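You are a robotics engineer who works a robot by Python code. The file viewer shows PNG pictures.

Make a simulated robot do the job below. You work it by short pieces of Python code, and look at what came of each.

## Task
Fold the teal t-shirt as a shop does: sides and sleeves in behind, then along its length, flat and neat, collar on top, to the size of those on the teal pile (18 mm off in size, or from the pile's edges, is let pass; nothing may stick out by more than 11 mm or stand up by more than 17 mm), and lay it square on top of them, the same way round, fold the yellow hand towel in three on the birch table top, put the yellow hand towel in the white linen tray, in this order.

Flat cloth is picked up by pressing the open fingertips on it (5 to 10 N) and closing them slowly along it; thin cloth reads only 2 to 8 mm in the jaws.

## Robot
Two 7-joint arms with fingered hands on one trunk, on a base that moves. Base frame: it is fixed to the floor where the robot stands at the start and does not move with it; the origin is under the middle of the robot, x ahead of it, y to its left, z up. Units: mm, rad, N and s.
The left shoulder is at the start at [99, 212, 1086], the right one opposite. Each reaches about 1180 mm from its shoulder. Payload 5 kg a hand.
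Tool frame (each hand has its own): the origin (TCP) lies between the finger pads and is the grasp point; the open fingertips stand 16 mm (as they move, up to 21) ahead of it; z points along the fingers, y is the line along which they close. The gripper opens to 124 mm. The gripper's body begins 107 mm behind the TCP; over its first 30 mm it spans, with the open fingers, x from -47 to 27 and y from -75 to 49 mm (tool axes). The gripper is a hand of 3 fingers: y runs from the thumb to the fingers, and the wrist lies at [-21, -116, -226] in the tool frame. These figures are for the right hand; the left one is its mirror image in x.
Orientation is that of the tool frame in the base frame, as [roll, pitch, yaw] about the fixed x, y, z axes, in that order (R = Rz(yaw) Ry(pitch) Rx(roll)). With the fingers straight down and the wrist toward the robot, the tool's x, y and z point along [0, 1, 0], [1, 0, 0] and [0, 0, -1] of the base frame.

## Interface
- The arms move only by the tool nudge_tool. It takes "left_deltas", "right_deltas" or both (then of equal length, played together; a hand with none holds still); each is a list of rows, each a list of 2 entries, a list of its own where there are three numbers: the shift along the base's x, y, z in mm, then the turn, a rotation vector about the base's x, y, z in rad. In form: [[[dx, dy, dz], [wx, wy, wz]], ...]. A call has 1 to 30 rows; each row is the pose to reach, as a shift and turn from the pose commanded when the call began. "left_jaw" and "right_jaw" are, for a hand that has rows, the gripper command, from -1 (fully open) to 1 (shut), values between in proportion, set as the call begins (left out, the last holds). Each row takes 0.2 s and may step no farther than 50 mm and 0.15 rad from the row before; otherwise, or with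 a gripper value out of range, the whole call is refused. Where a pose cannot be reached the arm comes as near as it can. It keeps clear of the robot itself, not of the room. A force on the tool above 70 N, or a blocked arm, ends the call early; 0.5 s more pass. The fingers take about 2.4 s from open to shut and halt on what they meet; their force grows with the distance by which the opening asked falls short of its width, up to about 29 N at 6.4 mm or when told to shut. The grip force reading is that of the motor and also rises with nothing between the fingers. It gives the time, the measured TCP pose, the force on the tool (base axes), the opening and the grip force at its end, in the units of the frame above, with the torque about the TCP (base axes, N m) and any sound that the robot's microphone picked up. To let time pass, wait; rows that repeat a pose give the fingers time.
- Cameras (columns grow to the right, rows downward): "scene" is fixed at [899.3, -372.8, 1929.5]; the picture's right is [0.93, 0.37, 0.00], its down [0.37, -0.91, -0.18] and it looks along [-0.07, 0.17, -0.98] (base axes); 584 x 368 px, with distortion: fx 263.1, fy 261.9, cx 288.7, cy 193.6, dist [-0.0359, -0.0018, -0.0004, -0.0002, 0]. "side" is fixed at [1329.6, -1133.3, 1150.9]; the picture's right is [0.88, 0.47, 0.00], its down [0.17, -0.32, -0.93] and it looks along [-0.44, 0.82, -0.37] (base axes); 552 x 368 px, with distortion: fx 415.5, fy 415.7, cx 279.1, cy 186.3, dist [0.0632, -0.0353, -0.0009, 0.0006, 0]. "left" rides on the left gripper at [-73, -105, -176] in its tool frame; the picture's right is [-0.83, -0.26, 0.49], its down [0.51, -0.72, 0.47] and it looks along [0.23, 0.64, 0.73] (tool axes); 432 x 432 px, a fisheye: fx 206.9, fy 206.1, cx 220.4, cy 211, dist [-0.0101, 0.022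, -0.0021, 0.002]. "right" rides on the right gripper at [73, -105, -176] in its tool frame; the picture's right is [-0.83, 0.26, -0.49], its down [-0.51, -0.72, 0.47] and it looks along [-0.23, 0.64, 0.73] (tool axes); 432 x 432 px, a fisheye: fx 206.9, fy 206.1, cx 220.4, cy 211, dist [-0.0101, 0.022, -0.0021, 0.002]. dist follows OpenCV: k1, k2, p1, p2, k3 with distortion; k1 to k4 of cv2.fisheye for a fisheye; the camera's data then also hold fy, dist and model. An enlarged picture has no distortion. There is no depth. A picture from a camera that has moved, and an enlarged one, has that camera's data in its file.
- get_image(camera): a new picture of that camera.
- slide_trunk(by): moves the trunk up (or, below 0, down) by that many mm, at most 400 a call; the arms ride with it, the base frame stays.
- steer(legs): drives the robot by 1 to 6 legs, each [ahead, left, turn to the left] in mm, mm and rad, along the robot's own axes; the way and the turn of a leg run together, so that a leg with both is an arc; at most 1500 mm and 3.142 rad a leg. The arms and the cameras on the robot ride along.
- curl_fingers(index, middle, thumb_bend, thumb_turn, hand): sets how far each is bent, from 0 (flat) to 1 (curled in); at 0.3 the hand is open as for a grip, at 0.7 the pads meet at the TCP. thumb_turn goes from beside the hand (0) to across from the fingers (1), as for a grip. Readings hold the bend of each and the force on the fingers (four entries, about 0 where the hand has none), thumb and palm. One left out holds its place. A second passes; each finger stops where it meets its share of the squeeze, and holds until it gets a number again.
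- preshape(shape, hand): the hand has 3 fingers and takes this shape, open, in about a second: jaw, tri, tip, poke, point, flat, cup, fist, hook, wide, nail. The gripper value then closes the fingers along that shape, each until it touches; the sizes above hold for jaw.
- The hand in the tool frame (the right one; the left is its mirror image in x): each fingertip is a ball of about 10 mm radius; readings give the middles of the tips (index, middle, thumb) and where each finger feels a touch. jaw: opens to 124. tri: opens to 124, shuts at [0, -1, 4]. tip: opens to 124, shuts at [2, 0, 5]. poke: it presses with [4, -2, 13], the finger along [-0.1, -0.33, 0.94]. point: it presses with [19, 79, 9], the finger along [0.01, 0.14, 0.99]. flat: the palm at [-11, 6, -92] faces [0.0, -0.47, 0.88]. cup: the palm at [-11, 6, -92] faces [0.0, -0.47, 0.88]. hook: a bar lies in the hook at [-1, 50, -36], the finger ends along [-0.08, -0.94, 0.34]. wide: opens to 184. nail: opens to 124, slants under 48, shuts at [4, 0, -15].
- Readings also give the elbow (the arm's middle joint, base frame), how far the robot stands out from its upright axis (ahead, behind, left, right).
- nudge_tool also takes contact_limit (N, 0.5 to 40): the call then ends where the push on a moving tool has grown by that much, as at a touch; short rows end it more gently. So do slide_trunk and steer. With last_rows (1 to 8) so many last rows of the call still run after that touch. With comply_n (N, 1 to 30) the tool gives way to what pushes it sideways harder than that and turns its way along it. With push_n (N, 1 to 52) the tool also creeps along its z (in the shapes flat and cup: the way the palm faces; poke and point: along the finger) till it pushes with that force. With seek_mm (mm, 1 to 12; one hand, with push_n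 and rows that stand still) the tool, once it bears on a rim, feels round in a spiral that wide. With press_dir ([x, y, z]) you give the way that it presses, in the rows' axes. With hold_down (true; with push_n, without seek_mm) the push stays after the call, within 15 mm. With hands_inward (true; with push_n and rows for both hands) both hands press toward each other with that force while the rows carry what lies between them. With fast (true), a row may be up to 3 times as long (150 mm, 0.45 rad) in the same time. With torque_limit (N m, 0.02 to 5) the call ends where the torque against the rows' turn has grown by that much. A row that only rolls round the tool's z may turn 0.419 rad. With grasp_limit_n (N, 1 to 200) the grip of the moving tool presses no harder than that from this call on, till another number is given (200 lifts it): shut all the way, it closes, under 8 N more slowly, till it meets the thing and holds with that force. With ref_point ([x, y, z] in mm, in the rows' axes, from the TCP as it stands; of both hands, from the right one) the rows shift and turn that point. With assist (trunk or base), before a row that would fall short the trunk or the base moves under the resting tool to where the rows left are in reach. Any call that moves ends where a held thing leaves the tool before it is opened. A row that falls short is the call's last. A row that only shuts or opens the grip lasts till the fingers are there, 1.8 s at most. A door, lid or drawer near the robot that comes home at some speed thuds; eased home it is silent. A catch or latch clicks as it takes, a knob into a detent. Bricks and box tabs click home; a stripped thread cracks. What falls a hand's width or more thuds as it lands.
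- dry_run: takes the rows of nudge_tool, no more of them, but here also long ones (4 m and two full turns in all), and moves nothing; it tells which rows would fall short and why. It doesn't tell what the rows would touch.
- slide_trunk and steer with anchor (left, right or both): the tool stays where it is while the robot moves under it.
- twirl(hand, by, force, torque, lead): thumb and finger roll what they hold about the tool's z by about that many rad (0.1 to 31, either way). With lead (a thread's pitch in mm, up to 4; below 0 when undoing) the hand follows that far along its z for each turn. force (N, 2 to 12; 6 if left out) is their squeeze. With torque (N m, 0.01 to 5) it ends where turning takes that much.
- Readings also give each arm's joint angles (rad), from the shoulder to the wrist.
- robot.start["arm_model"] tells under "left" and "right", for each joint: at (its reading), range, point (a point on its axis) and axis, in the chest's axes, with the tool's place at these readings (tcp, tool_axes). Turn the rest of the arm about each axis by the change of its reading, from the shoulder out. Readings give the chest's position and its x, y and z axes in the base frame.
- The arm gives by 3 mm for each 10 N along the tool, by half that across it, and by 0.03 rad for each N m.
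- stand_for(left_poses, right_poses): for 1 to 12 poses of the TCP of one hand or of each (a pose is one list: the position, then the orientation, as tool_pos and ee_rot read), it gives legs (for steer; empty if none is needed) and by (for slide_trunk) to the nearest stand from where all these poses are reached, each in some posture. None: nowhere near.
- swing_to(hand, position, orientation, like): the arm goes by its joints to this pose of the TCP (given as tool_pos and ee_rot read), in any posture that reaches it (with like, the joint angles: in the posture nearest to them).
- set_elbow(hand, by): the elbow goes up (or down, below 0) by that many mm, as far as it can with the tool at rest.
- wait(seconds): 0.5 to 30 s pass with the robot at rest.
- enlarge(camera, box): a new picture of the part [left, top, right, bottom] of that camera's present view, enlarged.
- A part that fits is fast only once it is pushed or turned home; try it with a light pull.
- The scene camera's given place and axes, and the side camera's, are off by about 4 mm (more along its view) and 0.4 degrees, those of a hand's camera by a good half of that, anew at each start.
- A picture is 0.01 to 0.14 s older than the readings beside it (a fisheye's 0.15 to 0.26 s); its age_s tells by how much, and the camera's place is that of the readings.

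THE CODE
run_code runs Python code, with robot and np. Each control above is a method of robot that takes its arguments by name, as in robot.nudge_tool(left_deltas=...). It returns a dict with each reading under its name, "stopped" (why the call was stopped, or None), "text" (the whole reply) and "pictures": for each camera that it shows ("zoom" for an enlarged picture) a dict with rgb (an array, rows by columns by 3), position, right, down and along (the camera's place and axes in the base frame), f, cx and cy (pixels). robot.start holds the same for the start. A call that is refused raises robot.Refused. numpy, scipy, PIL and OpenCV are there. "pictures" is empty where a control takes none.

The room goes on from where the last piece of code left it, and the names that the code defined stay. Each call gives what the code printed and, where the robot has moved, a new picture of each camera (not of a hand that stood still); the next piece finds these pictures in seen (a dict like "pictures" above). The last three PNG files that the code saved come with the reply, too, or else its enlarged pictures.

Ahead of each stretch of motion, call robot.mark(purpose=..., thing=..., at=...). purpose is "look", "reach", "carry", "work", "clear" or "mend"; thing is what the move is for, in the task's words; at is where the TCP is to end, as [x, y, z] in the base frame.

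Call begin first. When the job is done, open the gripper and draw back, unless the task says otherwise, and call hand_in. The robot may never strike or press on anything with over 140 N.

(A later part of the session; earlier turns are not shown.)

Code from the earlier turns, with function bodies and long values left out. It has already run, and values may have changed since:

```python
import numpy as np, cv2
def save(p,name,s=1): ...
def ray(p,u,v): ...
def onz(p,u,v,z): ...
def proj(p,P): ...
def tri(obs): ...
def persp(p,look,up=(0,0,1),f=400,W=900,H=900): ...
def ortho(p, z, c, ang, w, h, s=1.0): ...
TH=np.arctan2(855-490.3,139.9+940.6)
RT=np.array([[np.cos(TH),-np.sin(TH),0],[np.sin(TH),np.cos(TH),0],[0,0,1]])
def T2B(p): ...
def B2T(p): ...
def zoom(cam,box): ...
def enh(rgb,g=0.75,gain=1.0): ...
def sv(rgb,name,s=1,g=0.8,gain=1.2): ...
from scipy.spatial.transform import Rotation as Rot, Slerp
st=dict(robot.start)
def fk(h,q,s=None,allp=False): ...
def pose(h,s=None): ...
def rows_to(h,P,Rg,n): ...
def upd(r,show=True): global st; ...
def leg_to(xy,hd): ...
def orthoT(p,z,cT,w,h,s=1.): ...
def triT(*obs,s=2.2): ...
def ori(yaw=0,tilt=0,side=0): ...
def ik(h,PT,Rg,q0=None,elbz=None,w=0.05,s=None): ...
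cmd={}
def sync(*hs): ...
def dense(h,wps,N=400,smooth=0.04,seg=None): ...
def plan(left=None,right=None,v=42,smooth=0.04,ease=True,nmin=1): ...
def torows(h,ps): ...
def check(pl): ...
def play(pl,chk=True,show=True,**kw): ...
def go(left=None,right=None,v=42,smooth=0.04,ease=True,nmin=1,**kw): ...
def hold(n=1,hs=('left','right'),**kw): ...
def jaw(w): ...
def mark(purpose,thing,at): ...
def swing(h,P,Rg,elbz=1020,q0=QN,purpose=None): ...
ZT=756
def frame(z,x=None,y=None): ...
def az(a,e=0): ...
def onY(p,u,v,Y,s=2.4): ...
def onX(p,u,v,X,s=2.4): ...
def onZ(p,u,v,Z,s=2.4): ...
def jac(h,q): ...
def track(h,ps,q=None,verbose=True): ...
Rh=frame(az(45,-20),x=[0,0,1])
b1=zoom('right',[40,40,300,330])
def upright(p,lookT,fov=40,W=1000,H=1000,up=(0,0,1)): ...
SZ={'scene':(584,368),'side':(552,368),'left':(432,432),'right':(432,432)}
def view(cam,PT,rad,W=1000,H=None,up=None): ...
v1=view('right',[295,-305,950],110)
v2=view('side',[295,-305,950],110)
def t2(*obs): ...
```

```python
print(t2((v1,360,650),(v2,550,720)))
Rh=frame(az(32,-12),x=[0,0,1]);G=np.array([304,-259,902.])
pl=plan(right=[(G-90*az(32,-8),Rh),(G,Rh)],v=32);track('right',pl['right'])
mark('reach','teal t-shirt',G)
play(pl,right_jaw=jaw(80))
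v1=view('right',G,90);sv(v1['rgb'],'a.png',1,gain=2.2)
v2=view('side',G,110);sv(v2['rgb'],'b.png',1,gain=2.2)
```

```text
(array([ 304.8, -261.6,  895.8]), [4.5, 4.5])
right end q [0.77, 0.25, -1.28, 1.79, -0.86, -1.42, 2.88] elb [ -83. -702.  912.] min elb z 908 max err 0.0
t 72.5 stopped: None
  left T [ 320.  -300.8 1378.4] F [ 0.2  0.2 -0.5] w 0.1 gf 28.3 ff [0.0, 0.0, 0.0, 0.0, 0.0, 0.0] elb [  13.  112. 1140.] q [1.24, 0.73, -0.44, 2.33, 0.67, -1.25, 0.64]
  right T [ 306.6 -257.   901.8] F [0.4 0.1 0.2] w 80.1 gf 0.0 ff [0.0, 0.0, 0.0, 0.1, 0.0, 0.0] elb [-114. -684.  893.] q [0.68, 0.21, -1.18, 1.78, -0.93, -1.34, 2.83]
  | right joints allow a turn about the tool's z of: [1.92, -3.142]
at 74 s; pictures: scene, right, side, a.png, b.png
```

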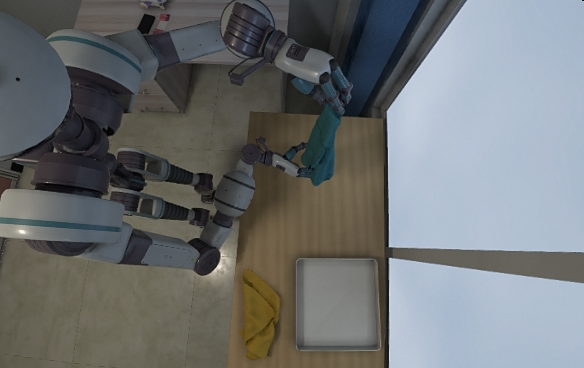

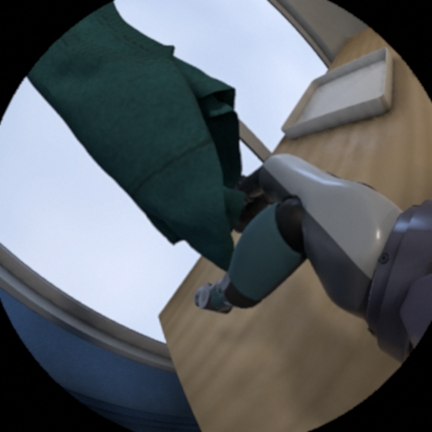

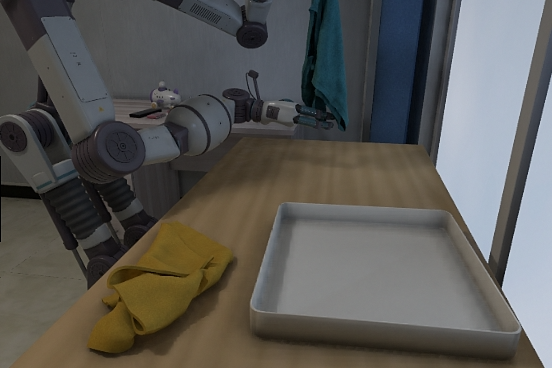

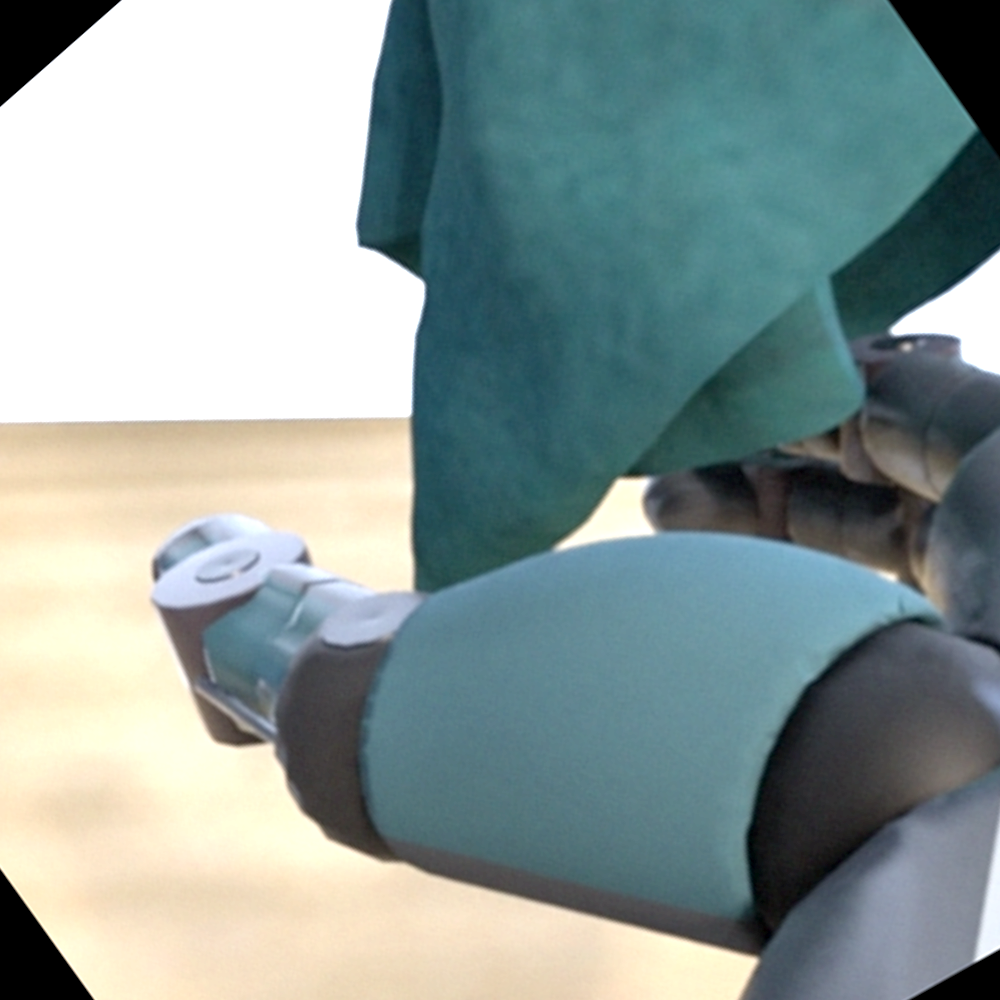

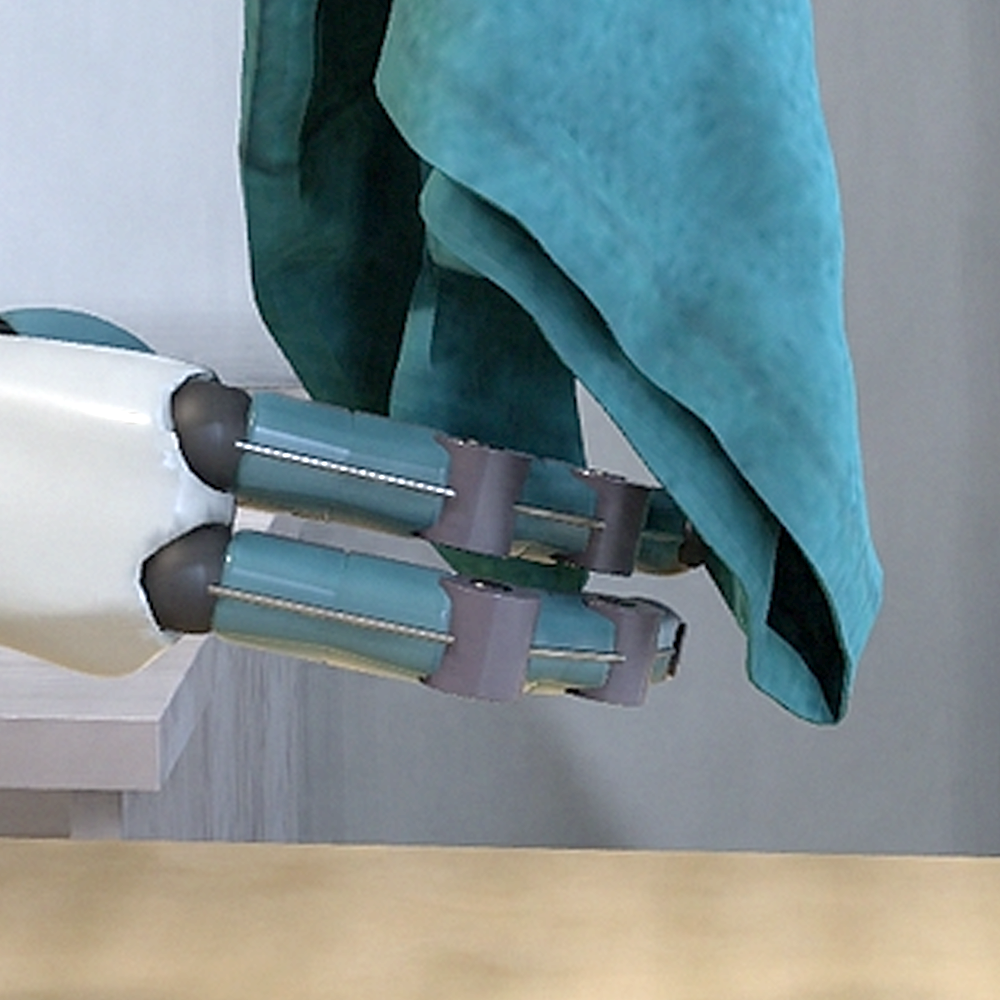

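```python
G=np.array([300,-259,914.]);mark('reach','teal t-shirt',G)
pl=plan(right=[(G,None)],v=8);pl['right']+=[pl['right'][-1]]*10
play(pl,chk=False,right_jaw=1);print(st['right_fingertips'])
v1=view('right',G,90);sv(v1['rgb'],'a.png',1,gain=2.2)
v2=view('side',G,110);sv(v2['rgb'],'b.png',1,gain=2.2)
```

```text
t 76.4 stopped: None
  left T [ 319.7 -300.8 1378.5] F [-0.1  0.  -0.6] w 0.1 gf 29.2 ff [0.0, 0.1, 0.0, 0.0, 0.1, 0.0] elb [  13.  112. 1140.] q [1.24, 0.73, -0.44, 2.33, 0.67, -1.25, 0.64]
  right T [ 301.  -257.5  913.6] F [ 0.4 -0.3  0. ] w 0.0 gf 0.1 ff [0.0, 0.0, 0.0, 0.0, 0.0, 0.1] elb [-114. -688.  893.] q [0.68, 0.22, -1.18, 1.81, -0.92, -1.36, 2.8]
  | right joints allow a turn about the tool's z of: [1.92, -3.142]
[[7.4, 7.9, 6.6], [-15.5, 7.3, 5.0], [-0.4, -13.0, 5.1]]
at 78 s; pictures: scene, right, side, a.png, b.png
```

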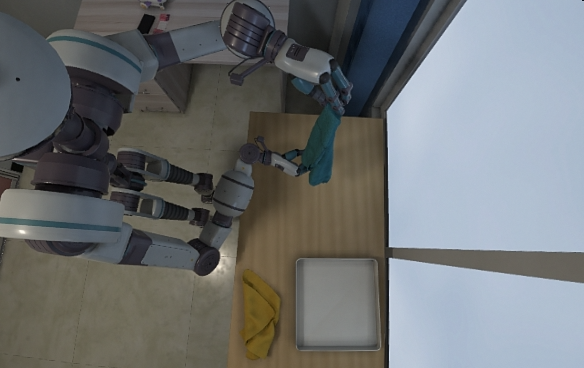

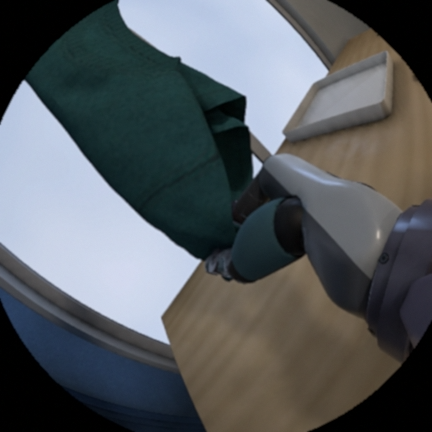

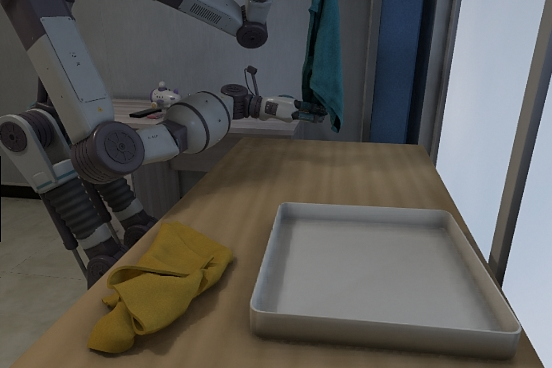

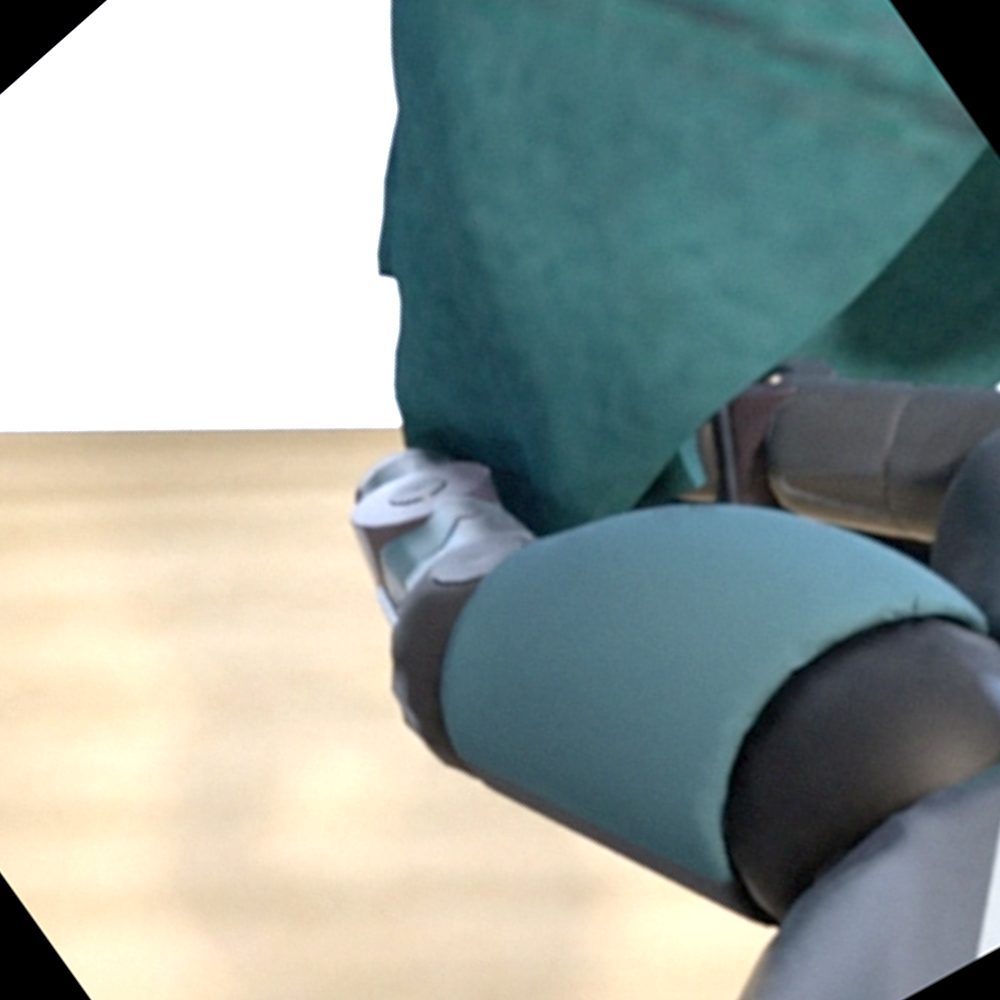

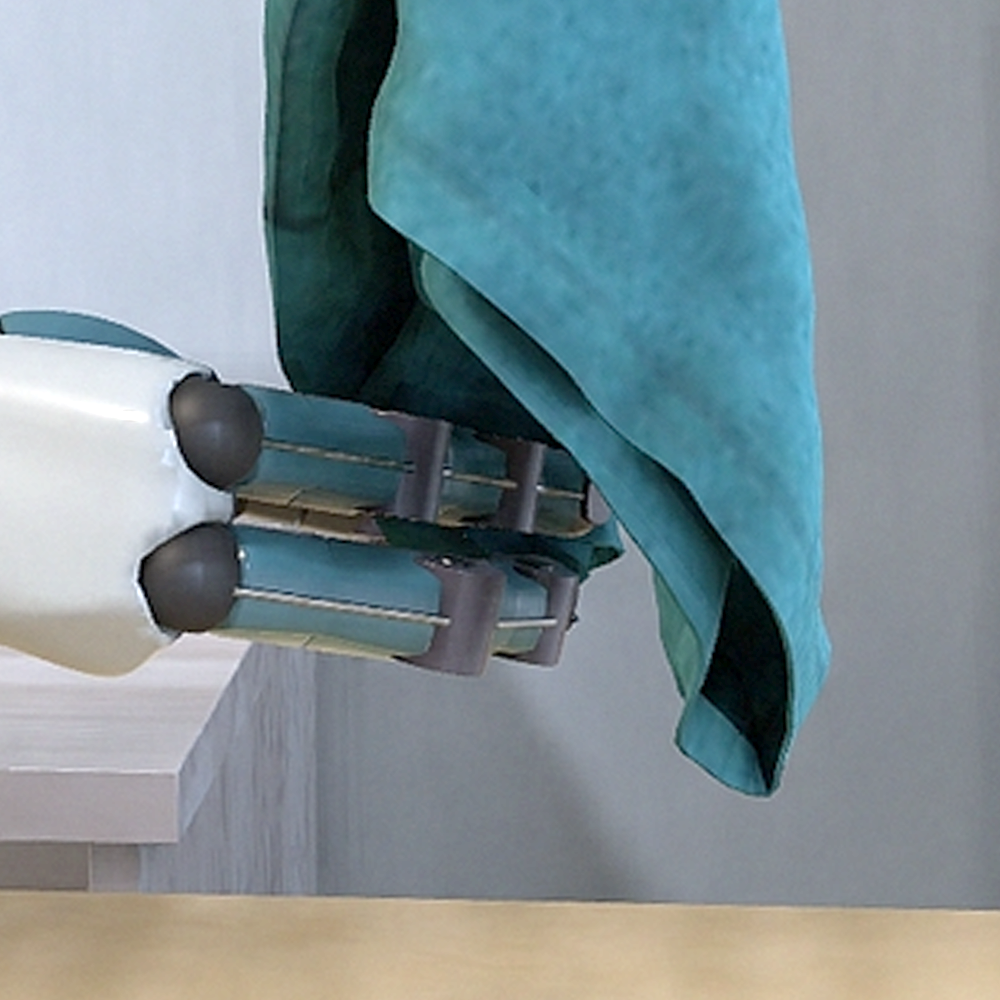

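```python
L0,RL0=cmd['left'];R0p,RR0=cmd['right'];L1=np.array([330,-150,1290.]);RL1=ori(-15,45);RR1=ori(10,45)
wl=[];wr=[];d0=R0p-L0
for k in range(1,7):
    f=k/6;a=np.radians(-5+95*f);Lp=L0+(L1-L0)*f;D=463-3*f
    Rp=Lp+np.array([d0[0]*(1-f),-D*np.sin(a),-D*np.cos(a)])
    wl.append((Lp,Slerp([0,1],Rot.concatenate([RL0,RL1]))(f)));wr.append((Rp,Slerp([0,1],Rot.concatenate([RR0,RR1]))(f)))
pl=plan(left=wl,right=wr,v=42);track('left',pl['left']);track('right',pl['right'])
mark('work','teal t-shirt',wr[-1][0])
play(pl)
v1=view('scene',[330,-380,1200],330);sv(v1['rgb'],'a.png',1,gain=1.6)
```

```text
left end q [0.81, 0.99, -0.18, 2.34, 0.61, -0.99, 0.65] elb [-140.  204. 1114.] min elb z 1114 max err 0.0
right end q [1.54, 1.21, -1.1, 2.39, 0.33, -1.03, 1.25] elb [ -114. -1053.  1281.] min elb z 897 max err 0.0
t 81.4 stopped: None
  left T [ 330.3 -150.1 1286.6] F [ 1.2 -1.3 -0.4] w 0.1 gf 29.3 ff [0.1, 0.0, 0.0, 0.0, 0.1, 0.0] elb [-144.  202. 1115.] q [0.8, 1.0, -0.18, 2.34, 0.61, -0.98, 0.66]
  right T [ 329.8 -609.5 1288.9] F [-0.2  1.3 -0.5] w 0.0 gf 28.7 ff [0.0, 0.0, 0.0, 0.0, 0.0, 0.0] elb [ -112. -1053.  1281.] q [1.52, 1.21, -1.08, 2.39, 0.33, -1.04, 1.25]
  | left joints allow a turn about the tool's z of: [4.014, -1.222] | right joints allow a turn about the tool's z of: [1.745, -4.363]
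at 82 s; pictures: scene, right, left, side, a.png
```

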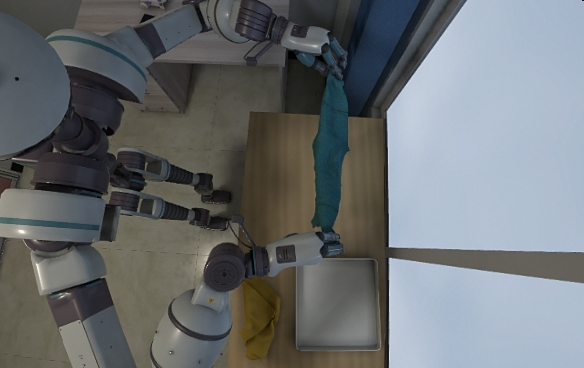

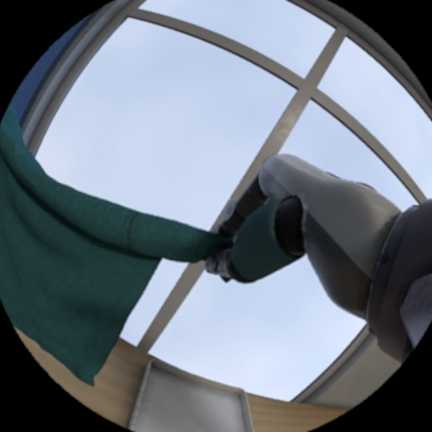

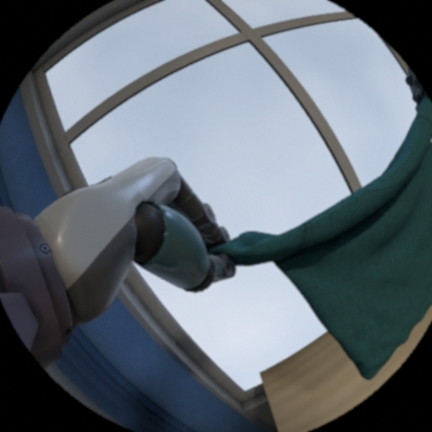

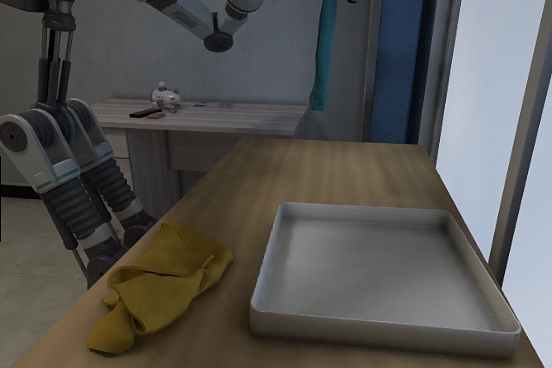

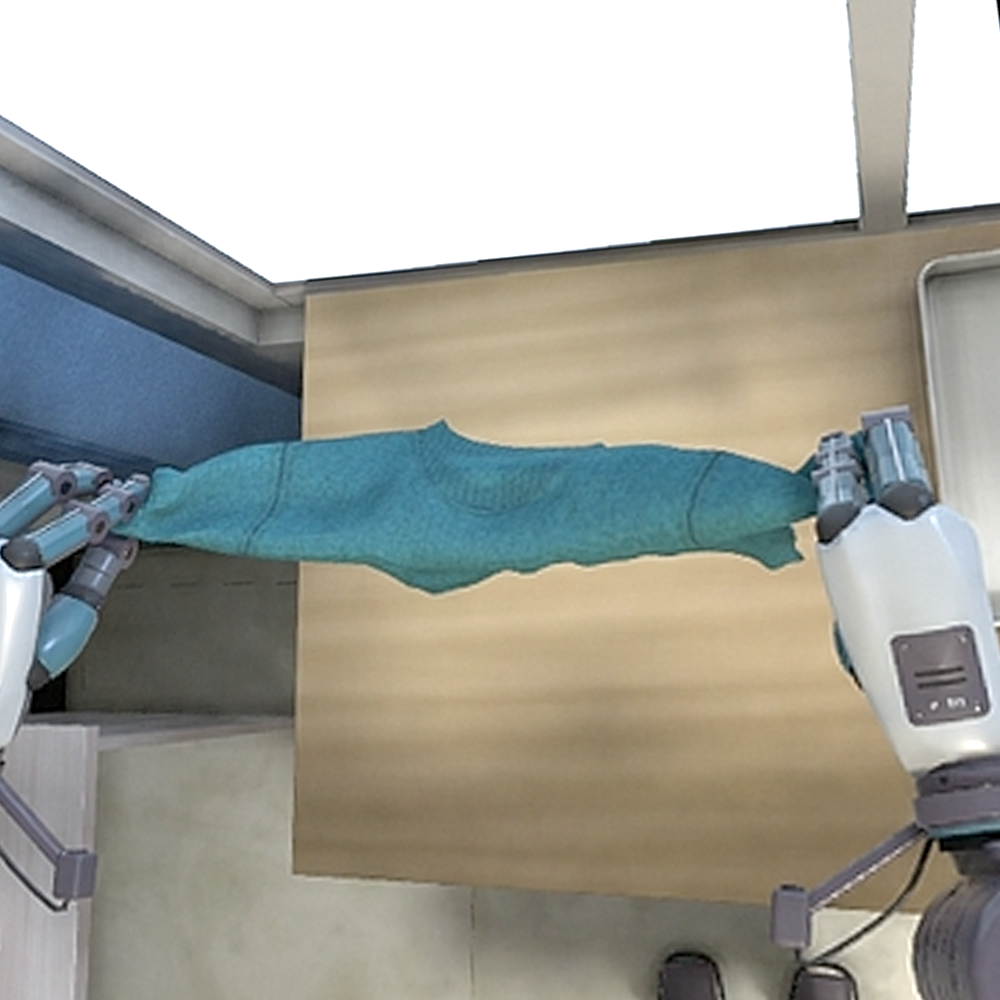

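```python
v1=view('left',[320,-380,1130],300);sv(v1['rgb'],'a.png',1,gain=2.2)
v2=view('right',[320,-380,1130],300);sv(v2['rgb'],'b.png',1,gain=2.2)
v3=view('side',[320,-380,1080],200);sv(v3['rgb'],'c.png',0.9,gain=1.8)
```

```text
at 87 s; pictures: a.png, b.png, c.png
```

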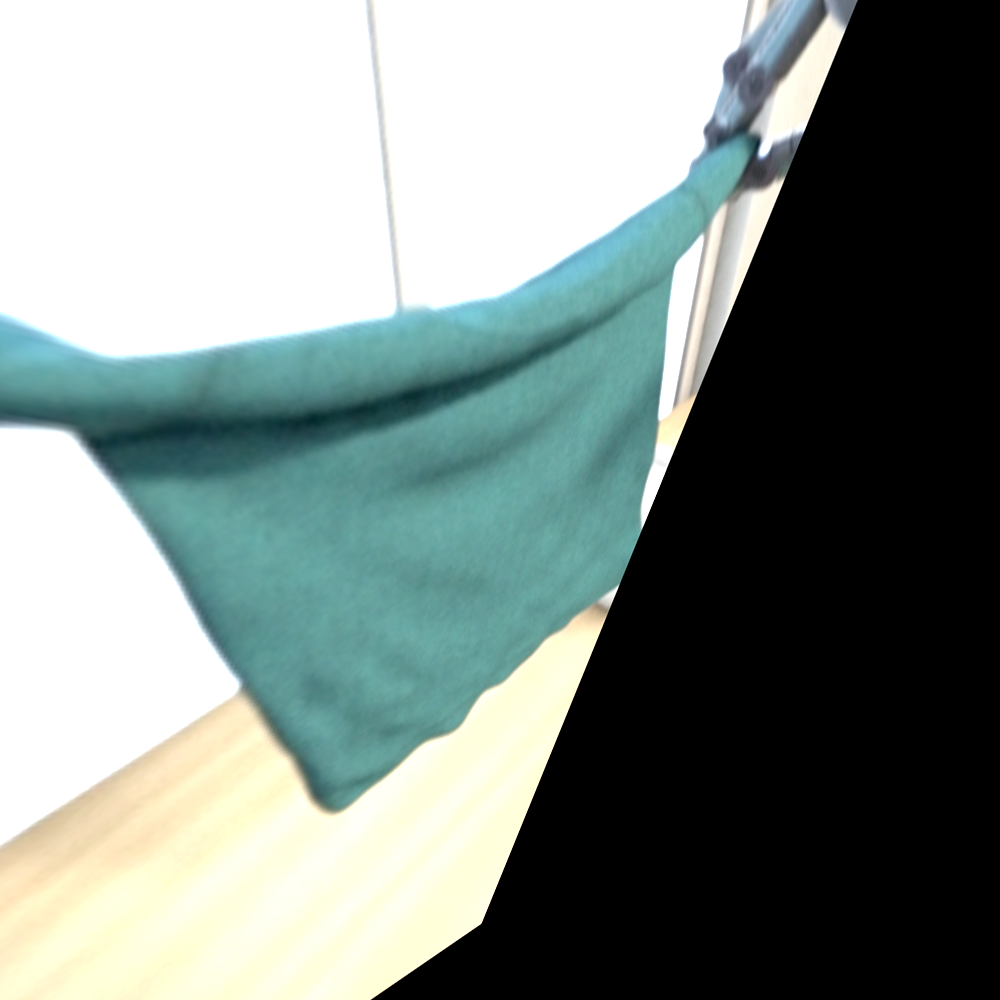

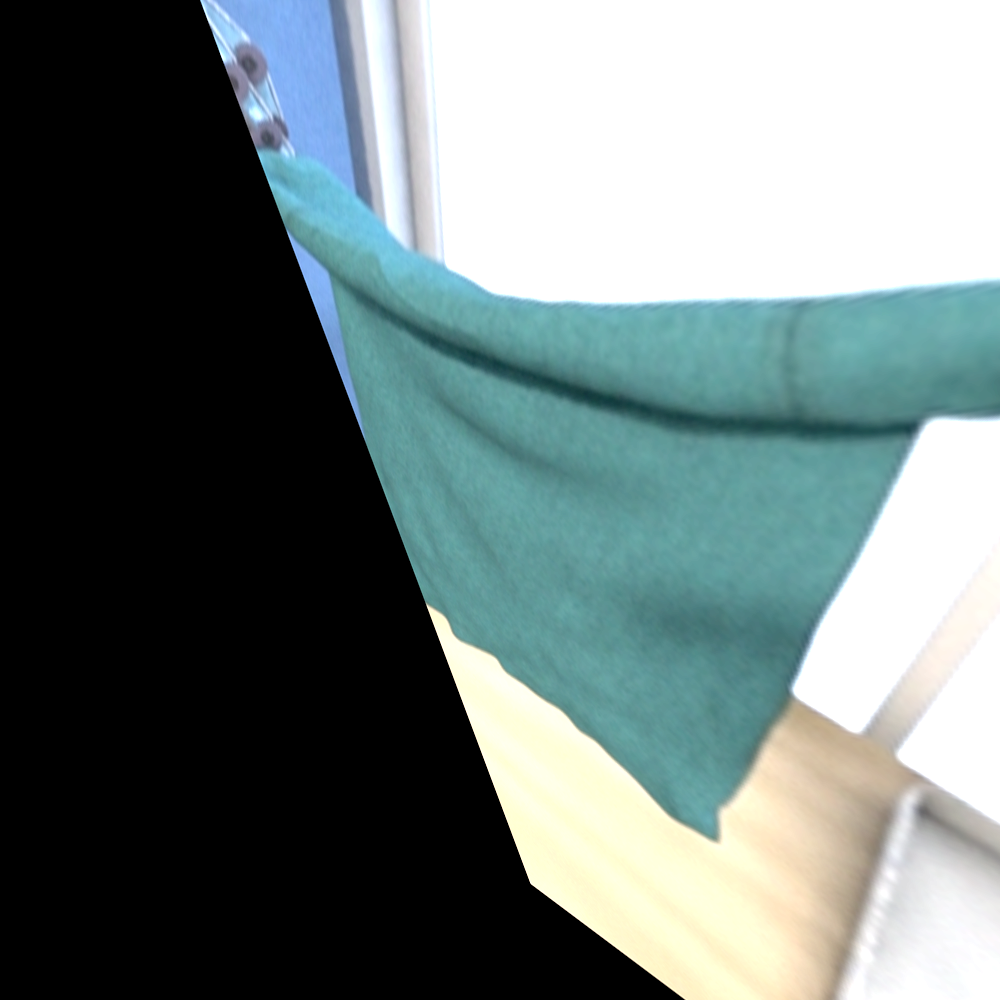

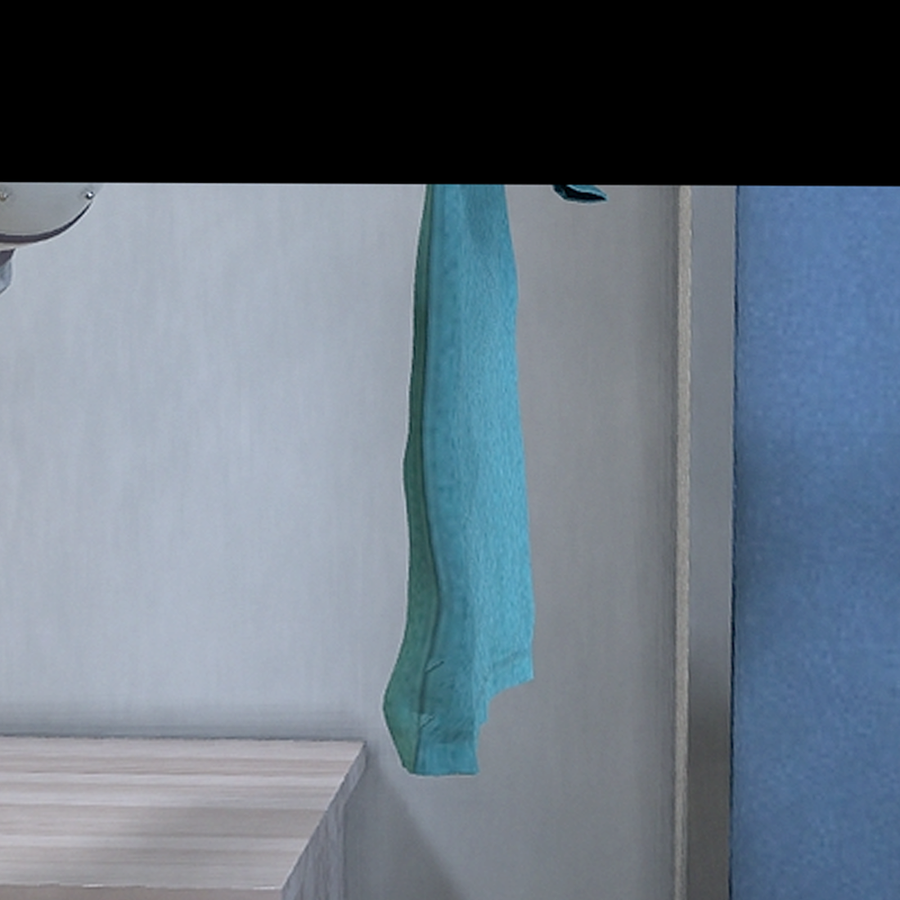

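```python
print('hemL',t2((v1,333,810),(v3,533/0.9,680/0.9)),t2((v1,333,810),(v3,410/0.9,700/0.9)))
print('hemR',t2((v2,718,838),(v3,420/0.9,773/0.9)))
print('armpit R',t2((v2,918,425),(v1,674,263)),'armpit L',t2((v2,328,272),(v1,78,430)))
YC=-340;HS=228
def laypath(dx=0,dy=0,x0=95):
    K=[(200,1190,40,35),(x0,1120,50,28),(x0+45,1068,45,28),(x0+200,930,25,35),(x0+340,835,12,45),(x0+375,815,10,45)]
    return ([([x+dx,YC+HS+dy,z],ori(-y-5,t)) for x,z,y,t in K],[([x+dx,YC-HS+dy,z],ori(y,t)) for x,z,y,t in K])
for dx,dy in((0,0),(65,-64),(90,-64)):
    l,r_=laypath(dx,dy);pl=plan(left=l,right=r_);print(dx,dy,check(pl)[1][:400]);o=track('left',pl['left']);print(max(x[0][3] for x in o));o=track('right',pl['right']);print(max(x[0][3] for x in o))
```

```text
hemL (array([ 344.8, -237.6,  950.2]), [9.4, 9.4]) (array([ 309. , -238.4,  953.9]), [20.3, 20.3])
hemR (array([ 320.8, -559.6,  970.8]), [1.1, 1.1])
armpit R (array([ 327. , -555.3, 1240.8]), [7.3, 7.3]) armpit L (array([ 338.7, -199.6, 1232.6]), [9.4, 9.4])
0 0 right hand would fall short: row 6, 7, 8, 9 (row 6: joint 4 at its end (1 is at the shoulder); short by 19.0 mm and 0.035 rad; another posture of the arm reaches the last pose; with assist the robot looks for a place from which the rows are in reach)
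left fingertips at the last pose, as now bent (base frame): [[981.0, 176.0, 812.0], [974.0, 199.0, 809.0], [964.0, 183.0, 799.0]]
right fingertips at
left end q [0.49, 0.55, -0.3, 1.51, 0.88, -0.12, -0.3] elb [-192.   50.  932.] min elb z 932 max err 0.0
2.3689511503867973
right end q [0.83, 0.7, -1.03, 1.59, -0.81, -0.57, 1.74] elb [ -96. -901. 1007.] min elb z 1007 max err 34.4
2.51327
65 -64 every row is in reach
left fingertips at the last pose, as now bent (base frame): [[1063.0, 136.0, 812.0], [1056.0, 159.0, 809.0], [1046.0, 143.0, 799.0]]
right fingertips at the last pose, as now bent (base frame): [[1202.0, -274.0, 814.0], [1210.0, -297.0, 813.0], [1194.0, -288.0, 802.0]]
left end q [0.64, 0.45, -0.39, 1.37, 0.57, -0.13, -0.04] elb [-124.    1.  930.] min elb z 929 max err 0.0
2.3377604680743405
right end q [0.71, 0.54, -0.61, 1.39, -0.64, -0.23, 1.34] elb [-111. -845.  957.] min elb z 957 max err 0.0
2.387933218680439
90 -64 every row is in reach
left fingertips at the last pose, as now bent (base frame): [[1086.0, 144.0, 812.0], [1079.0, 167.0, 809.0], [1070.0, 151.0, 799.0]]
right fingertips at the last pose, as now bent (base frame): [[1226.0, -266.0, 814.0], [1234.0, -289.0, 813.0], [1218.0, -280.0, 802.0]]
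left end q [0.71, 0.45, -0.44, 1.29, 0.6, -0.1, -0.05] elb [-98.   1. 942.] min elb z 940 max err 0.0
2.3324525416381503
right end q [0.73, 0.48, -0.55, 1.32, -0.52, -0.18, 1.15] elb [ -95. -820.  951.] min elb z 951 max err 0.0
2.3824975188366917
at 93 s; pictures: scene, side
```

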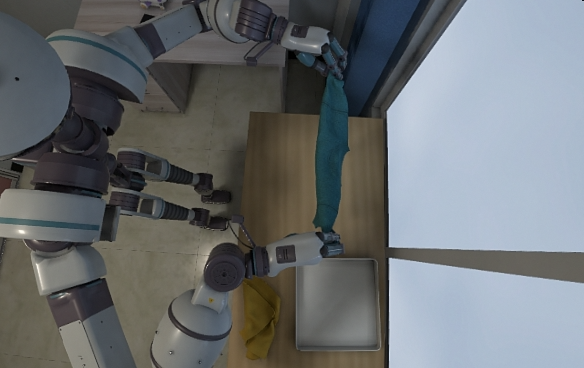

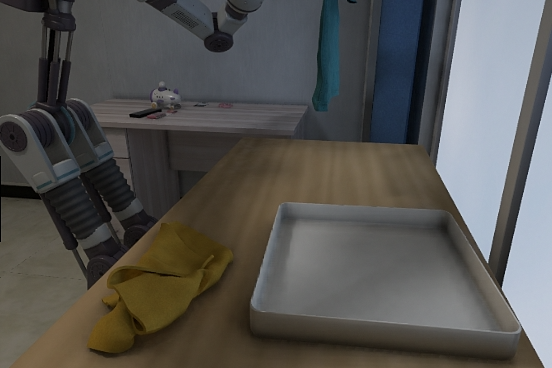

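```python
mark('work','teal t-shirt',[265,-546,1289])
r=upd(robot.steer(legs=[leg_to(T2B([-410,-340,0]),TH)]));sync();print(B2T(r['robot x, y, heading']))
K=[(170,1205,35,36),(75,1125,50,28),(100,1078,48,28),(270,935,25,35),(360,868,15,42)]
l=[([x,YC+HS,z],ori(-y-5,t)) for x,z,y,t in K];r_=[([x,YC-HS,z],ori(y,t)) for x,z,y,t in K]
mark('work','teal t-shirt',r_[-1][0])
go(left=l,right=r_,v=32,smooth=0.03)
v3=view('side',[300,-340,850],300,W=1200,H=700);sv(v3['rgb'],'b.png',1,gain=1.6)
v1=view('scene',[280,-340,780],340);sv(v1['rgb'],'a.png',1,gain=1.6)
```

```text
t 94.4 stopped: None
  left T [ 263.5  -87.  1287.2] F [ 0.1 -0.2  0.3] w 0.1 gf 28.9 ff [0.0, 0.0, 0.0, 0.1, 0.1, 0.0] elb [-207.  269. 1118.] q [0.8, 1.0, -0.18, 2.34, 0.6, -0.98, 0.66]
  right T [ 261.9 -544.5 1289.9] F [-0.8  0.3  0.1] w 0.0 gf 29.0 ff [0.0, 0.1, 0.0, 0.1, 0.1, 0.0] elb [-178. -989. 1278.] q [1.52, 1.21, -1.08, 2.39, 0.32, -1.03, 1.26]
[-409.6 -338.7    0.3]
t 99.7 stopped: None
  left T [ 360.9 -112.6  868.6] F [ 0.5 -0.1 -0.5] w 0.1 gf 29.0 ff [0.0, 0.0, 0.0, 0.0, 0.0, 0.1] elb [-269.  137.  946.] q [0.46, 0.62, -0.35, 1.75, 0.51, -0.29, 0.14]
  right T [ 360.9 -569.1  869.4] F [-0.5  0.2  0. ] w 0.0 gf 28.8 ff [0.0, 0.0, 0.0, 0.0, 0.0, 0.0] elb [-239. -880. 1008.] q [0.61, 0.8, -0.69, 1.77, -0.36, -0.37, 1.23]
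  | left joints allow a turn about the tool's z of: [4.887, -3.665] | right joints allow a turn about the tool's z of: [3.84, -5.061]
at 101 s; pictures: scene, right, left, side, b.png, a.png
```

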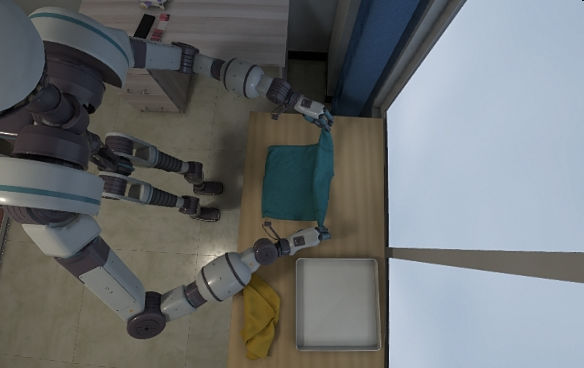

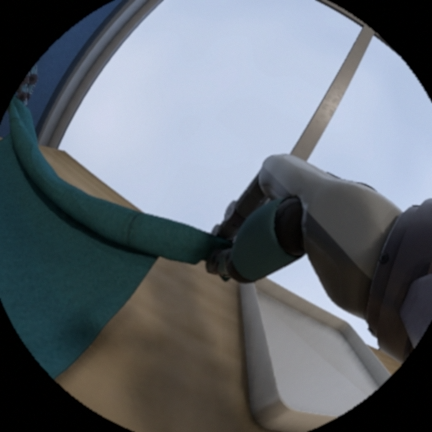

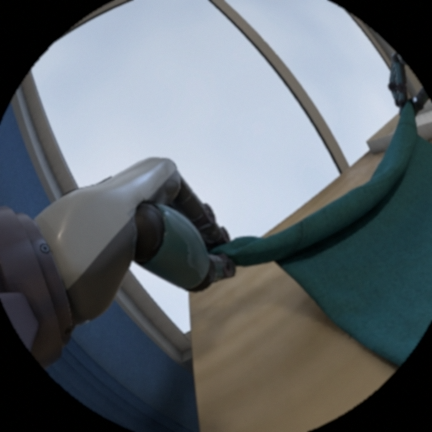

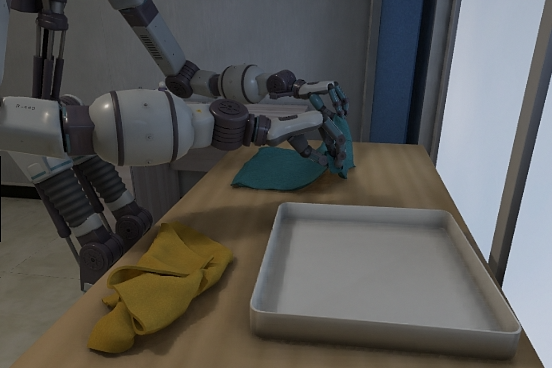

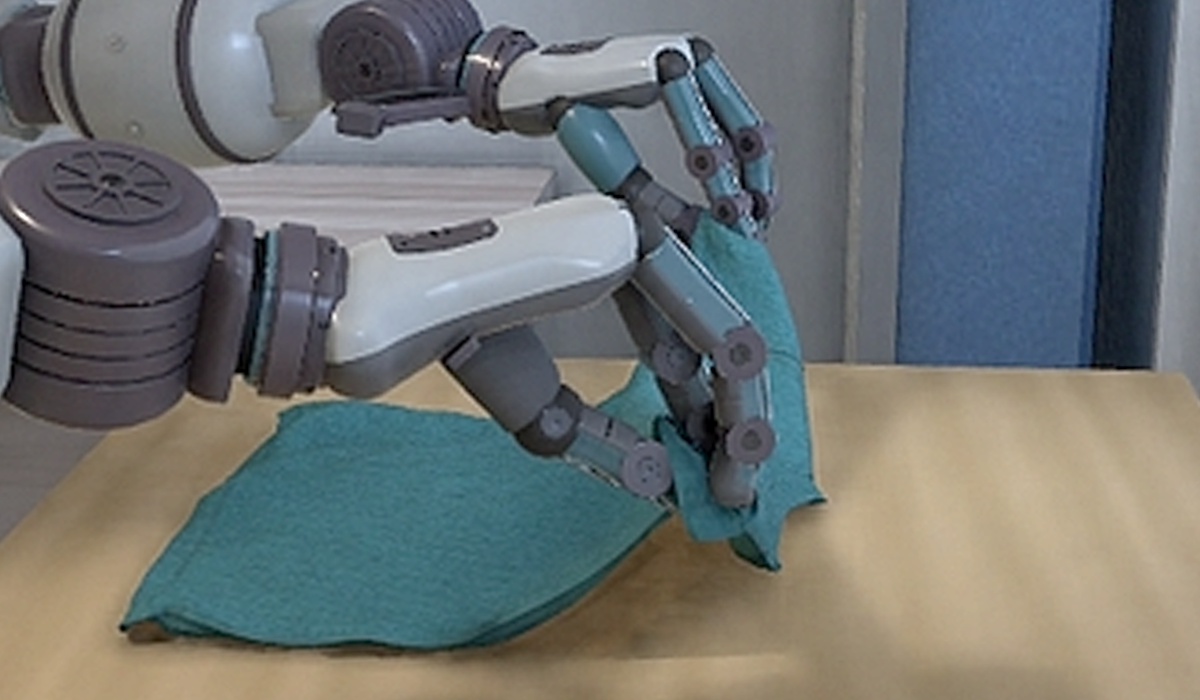

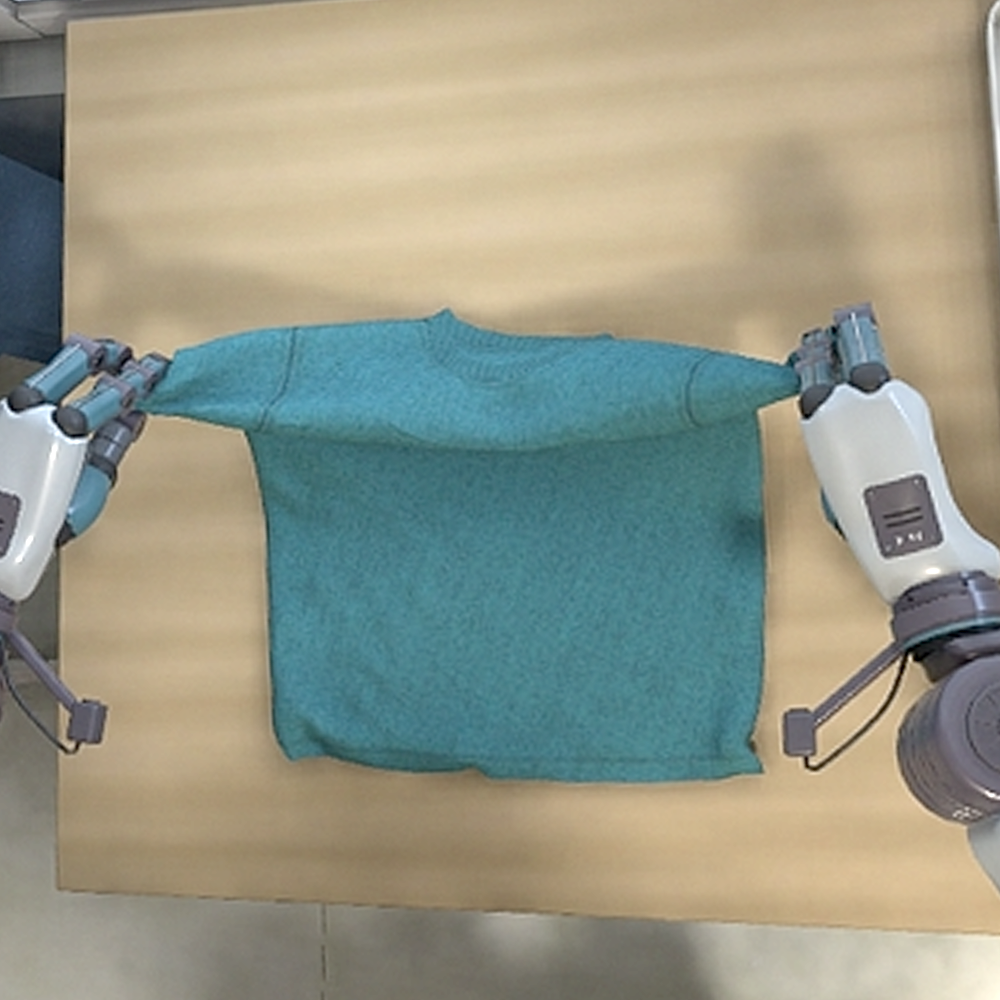

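```python
print('neckL',t2((v1,447,308),(v3,826,500)),'neckR',t2((v1,610,335),(v3,778,568)))
print('hemL',onZ(v1,292,758,ZT+3,s=1),'hemR',onZ(v1,762,772,ZT+3,s=1))
K=[(425,838,12,47)]
l=[([x,YC+HS+2,z],ori(-y-5,t)) for x,z,y,t in K];r_=[([x,YC-HS-2,z],ori(y,t)) for x,z,y,t in K]
mark('work','teal t-shirt',r_[-1][0])
go(left=l,right=r_,v=20)
v3=view('side',[440,-340,800],130,W=1200,H=800);sv(v3['rgb'],'b.png',1,gain=1.6)
v1=view('scene',[300,-340,780],340);sv(v1['rgb'],'a.png',1,gain=1.6)
```

```text
neckL (array([ 415.8, -297. ,  759.8]), [0.4, 0.4]) neckR (array([ 391.7, -413.4,  763.9]), [0.9, 0.9])
hemL [  99.9 -183.5  759. ] hemR [  98.4 -513.7  759. ]
t 102.7 stopped: None
  left T [ 426.2 -109.8  840. ] F [-0.2 -1.1  0.2] w 0.1 gf 29.7 ff [0.1, 0.0, 0.0, 0.0, 0.0, 0.0] elb [-228.   97.  933.] q [0.56, 0.53, -0.39, 1.52, 0.48, -0.12, 0.1]
  right T [ 425.9 -571.   837.9] F [0.2 0.5 0. ] w 0.0 gf 28.6 ff [0.0, 0.0, 0.0, 0.0, 0.0, 0.1] elb [-221. -801.  946.] q [0.6, 0.58, -0.52, 1.54, -0.55, -0.22, 1.22]
  | left joints allow a turn about the tool's z of: [4.887, -5.236] | right joints allow a turn about the tool's z of: [4.014, -5.061]
at 104 s; pictures: scene, right, left, side, b.png, a.png
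```

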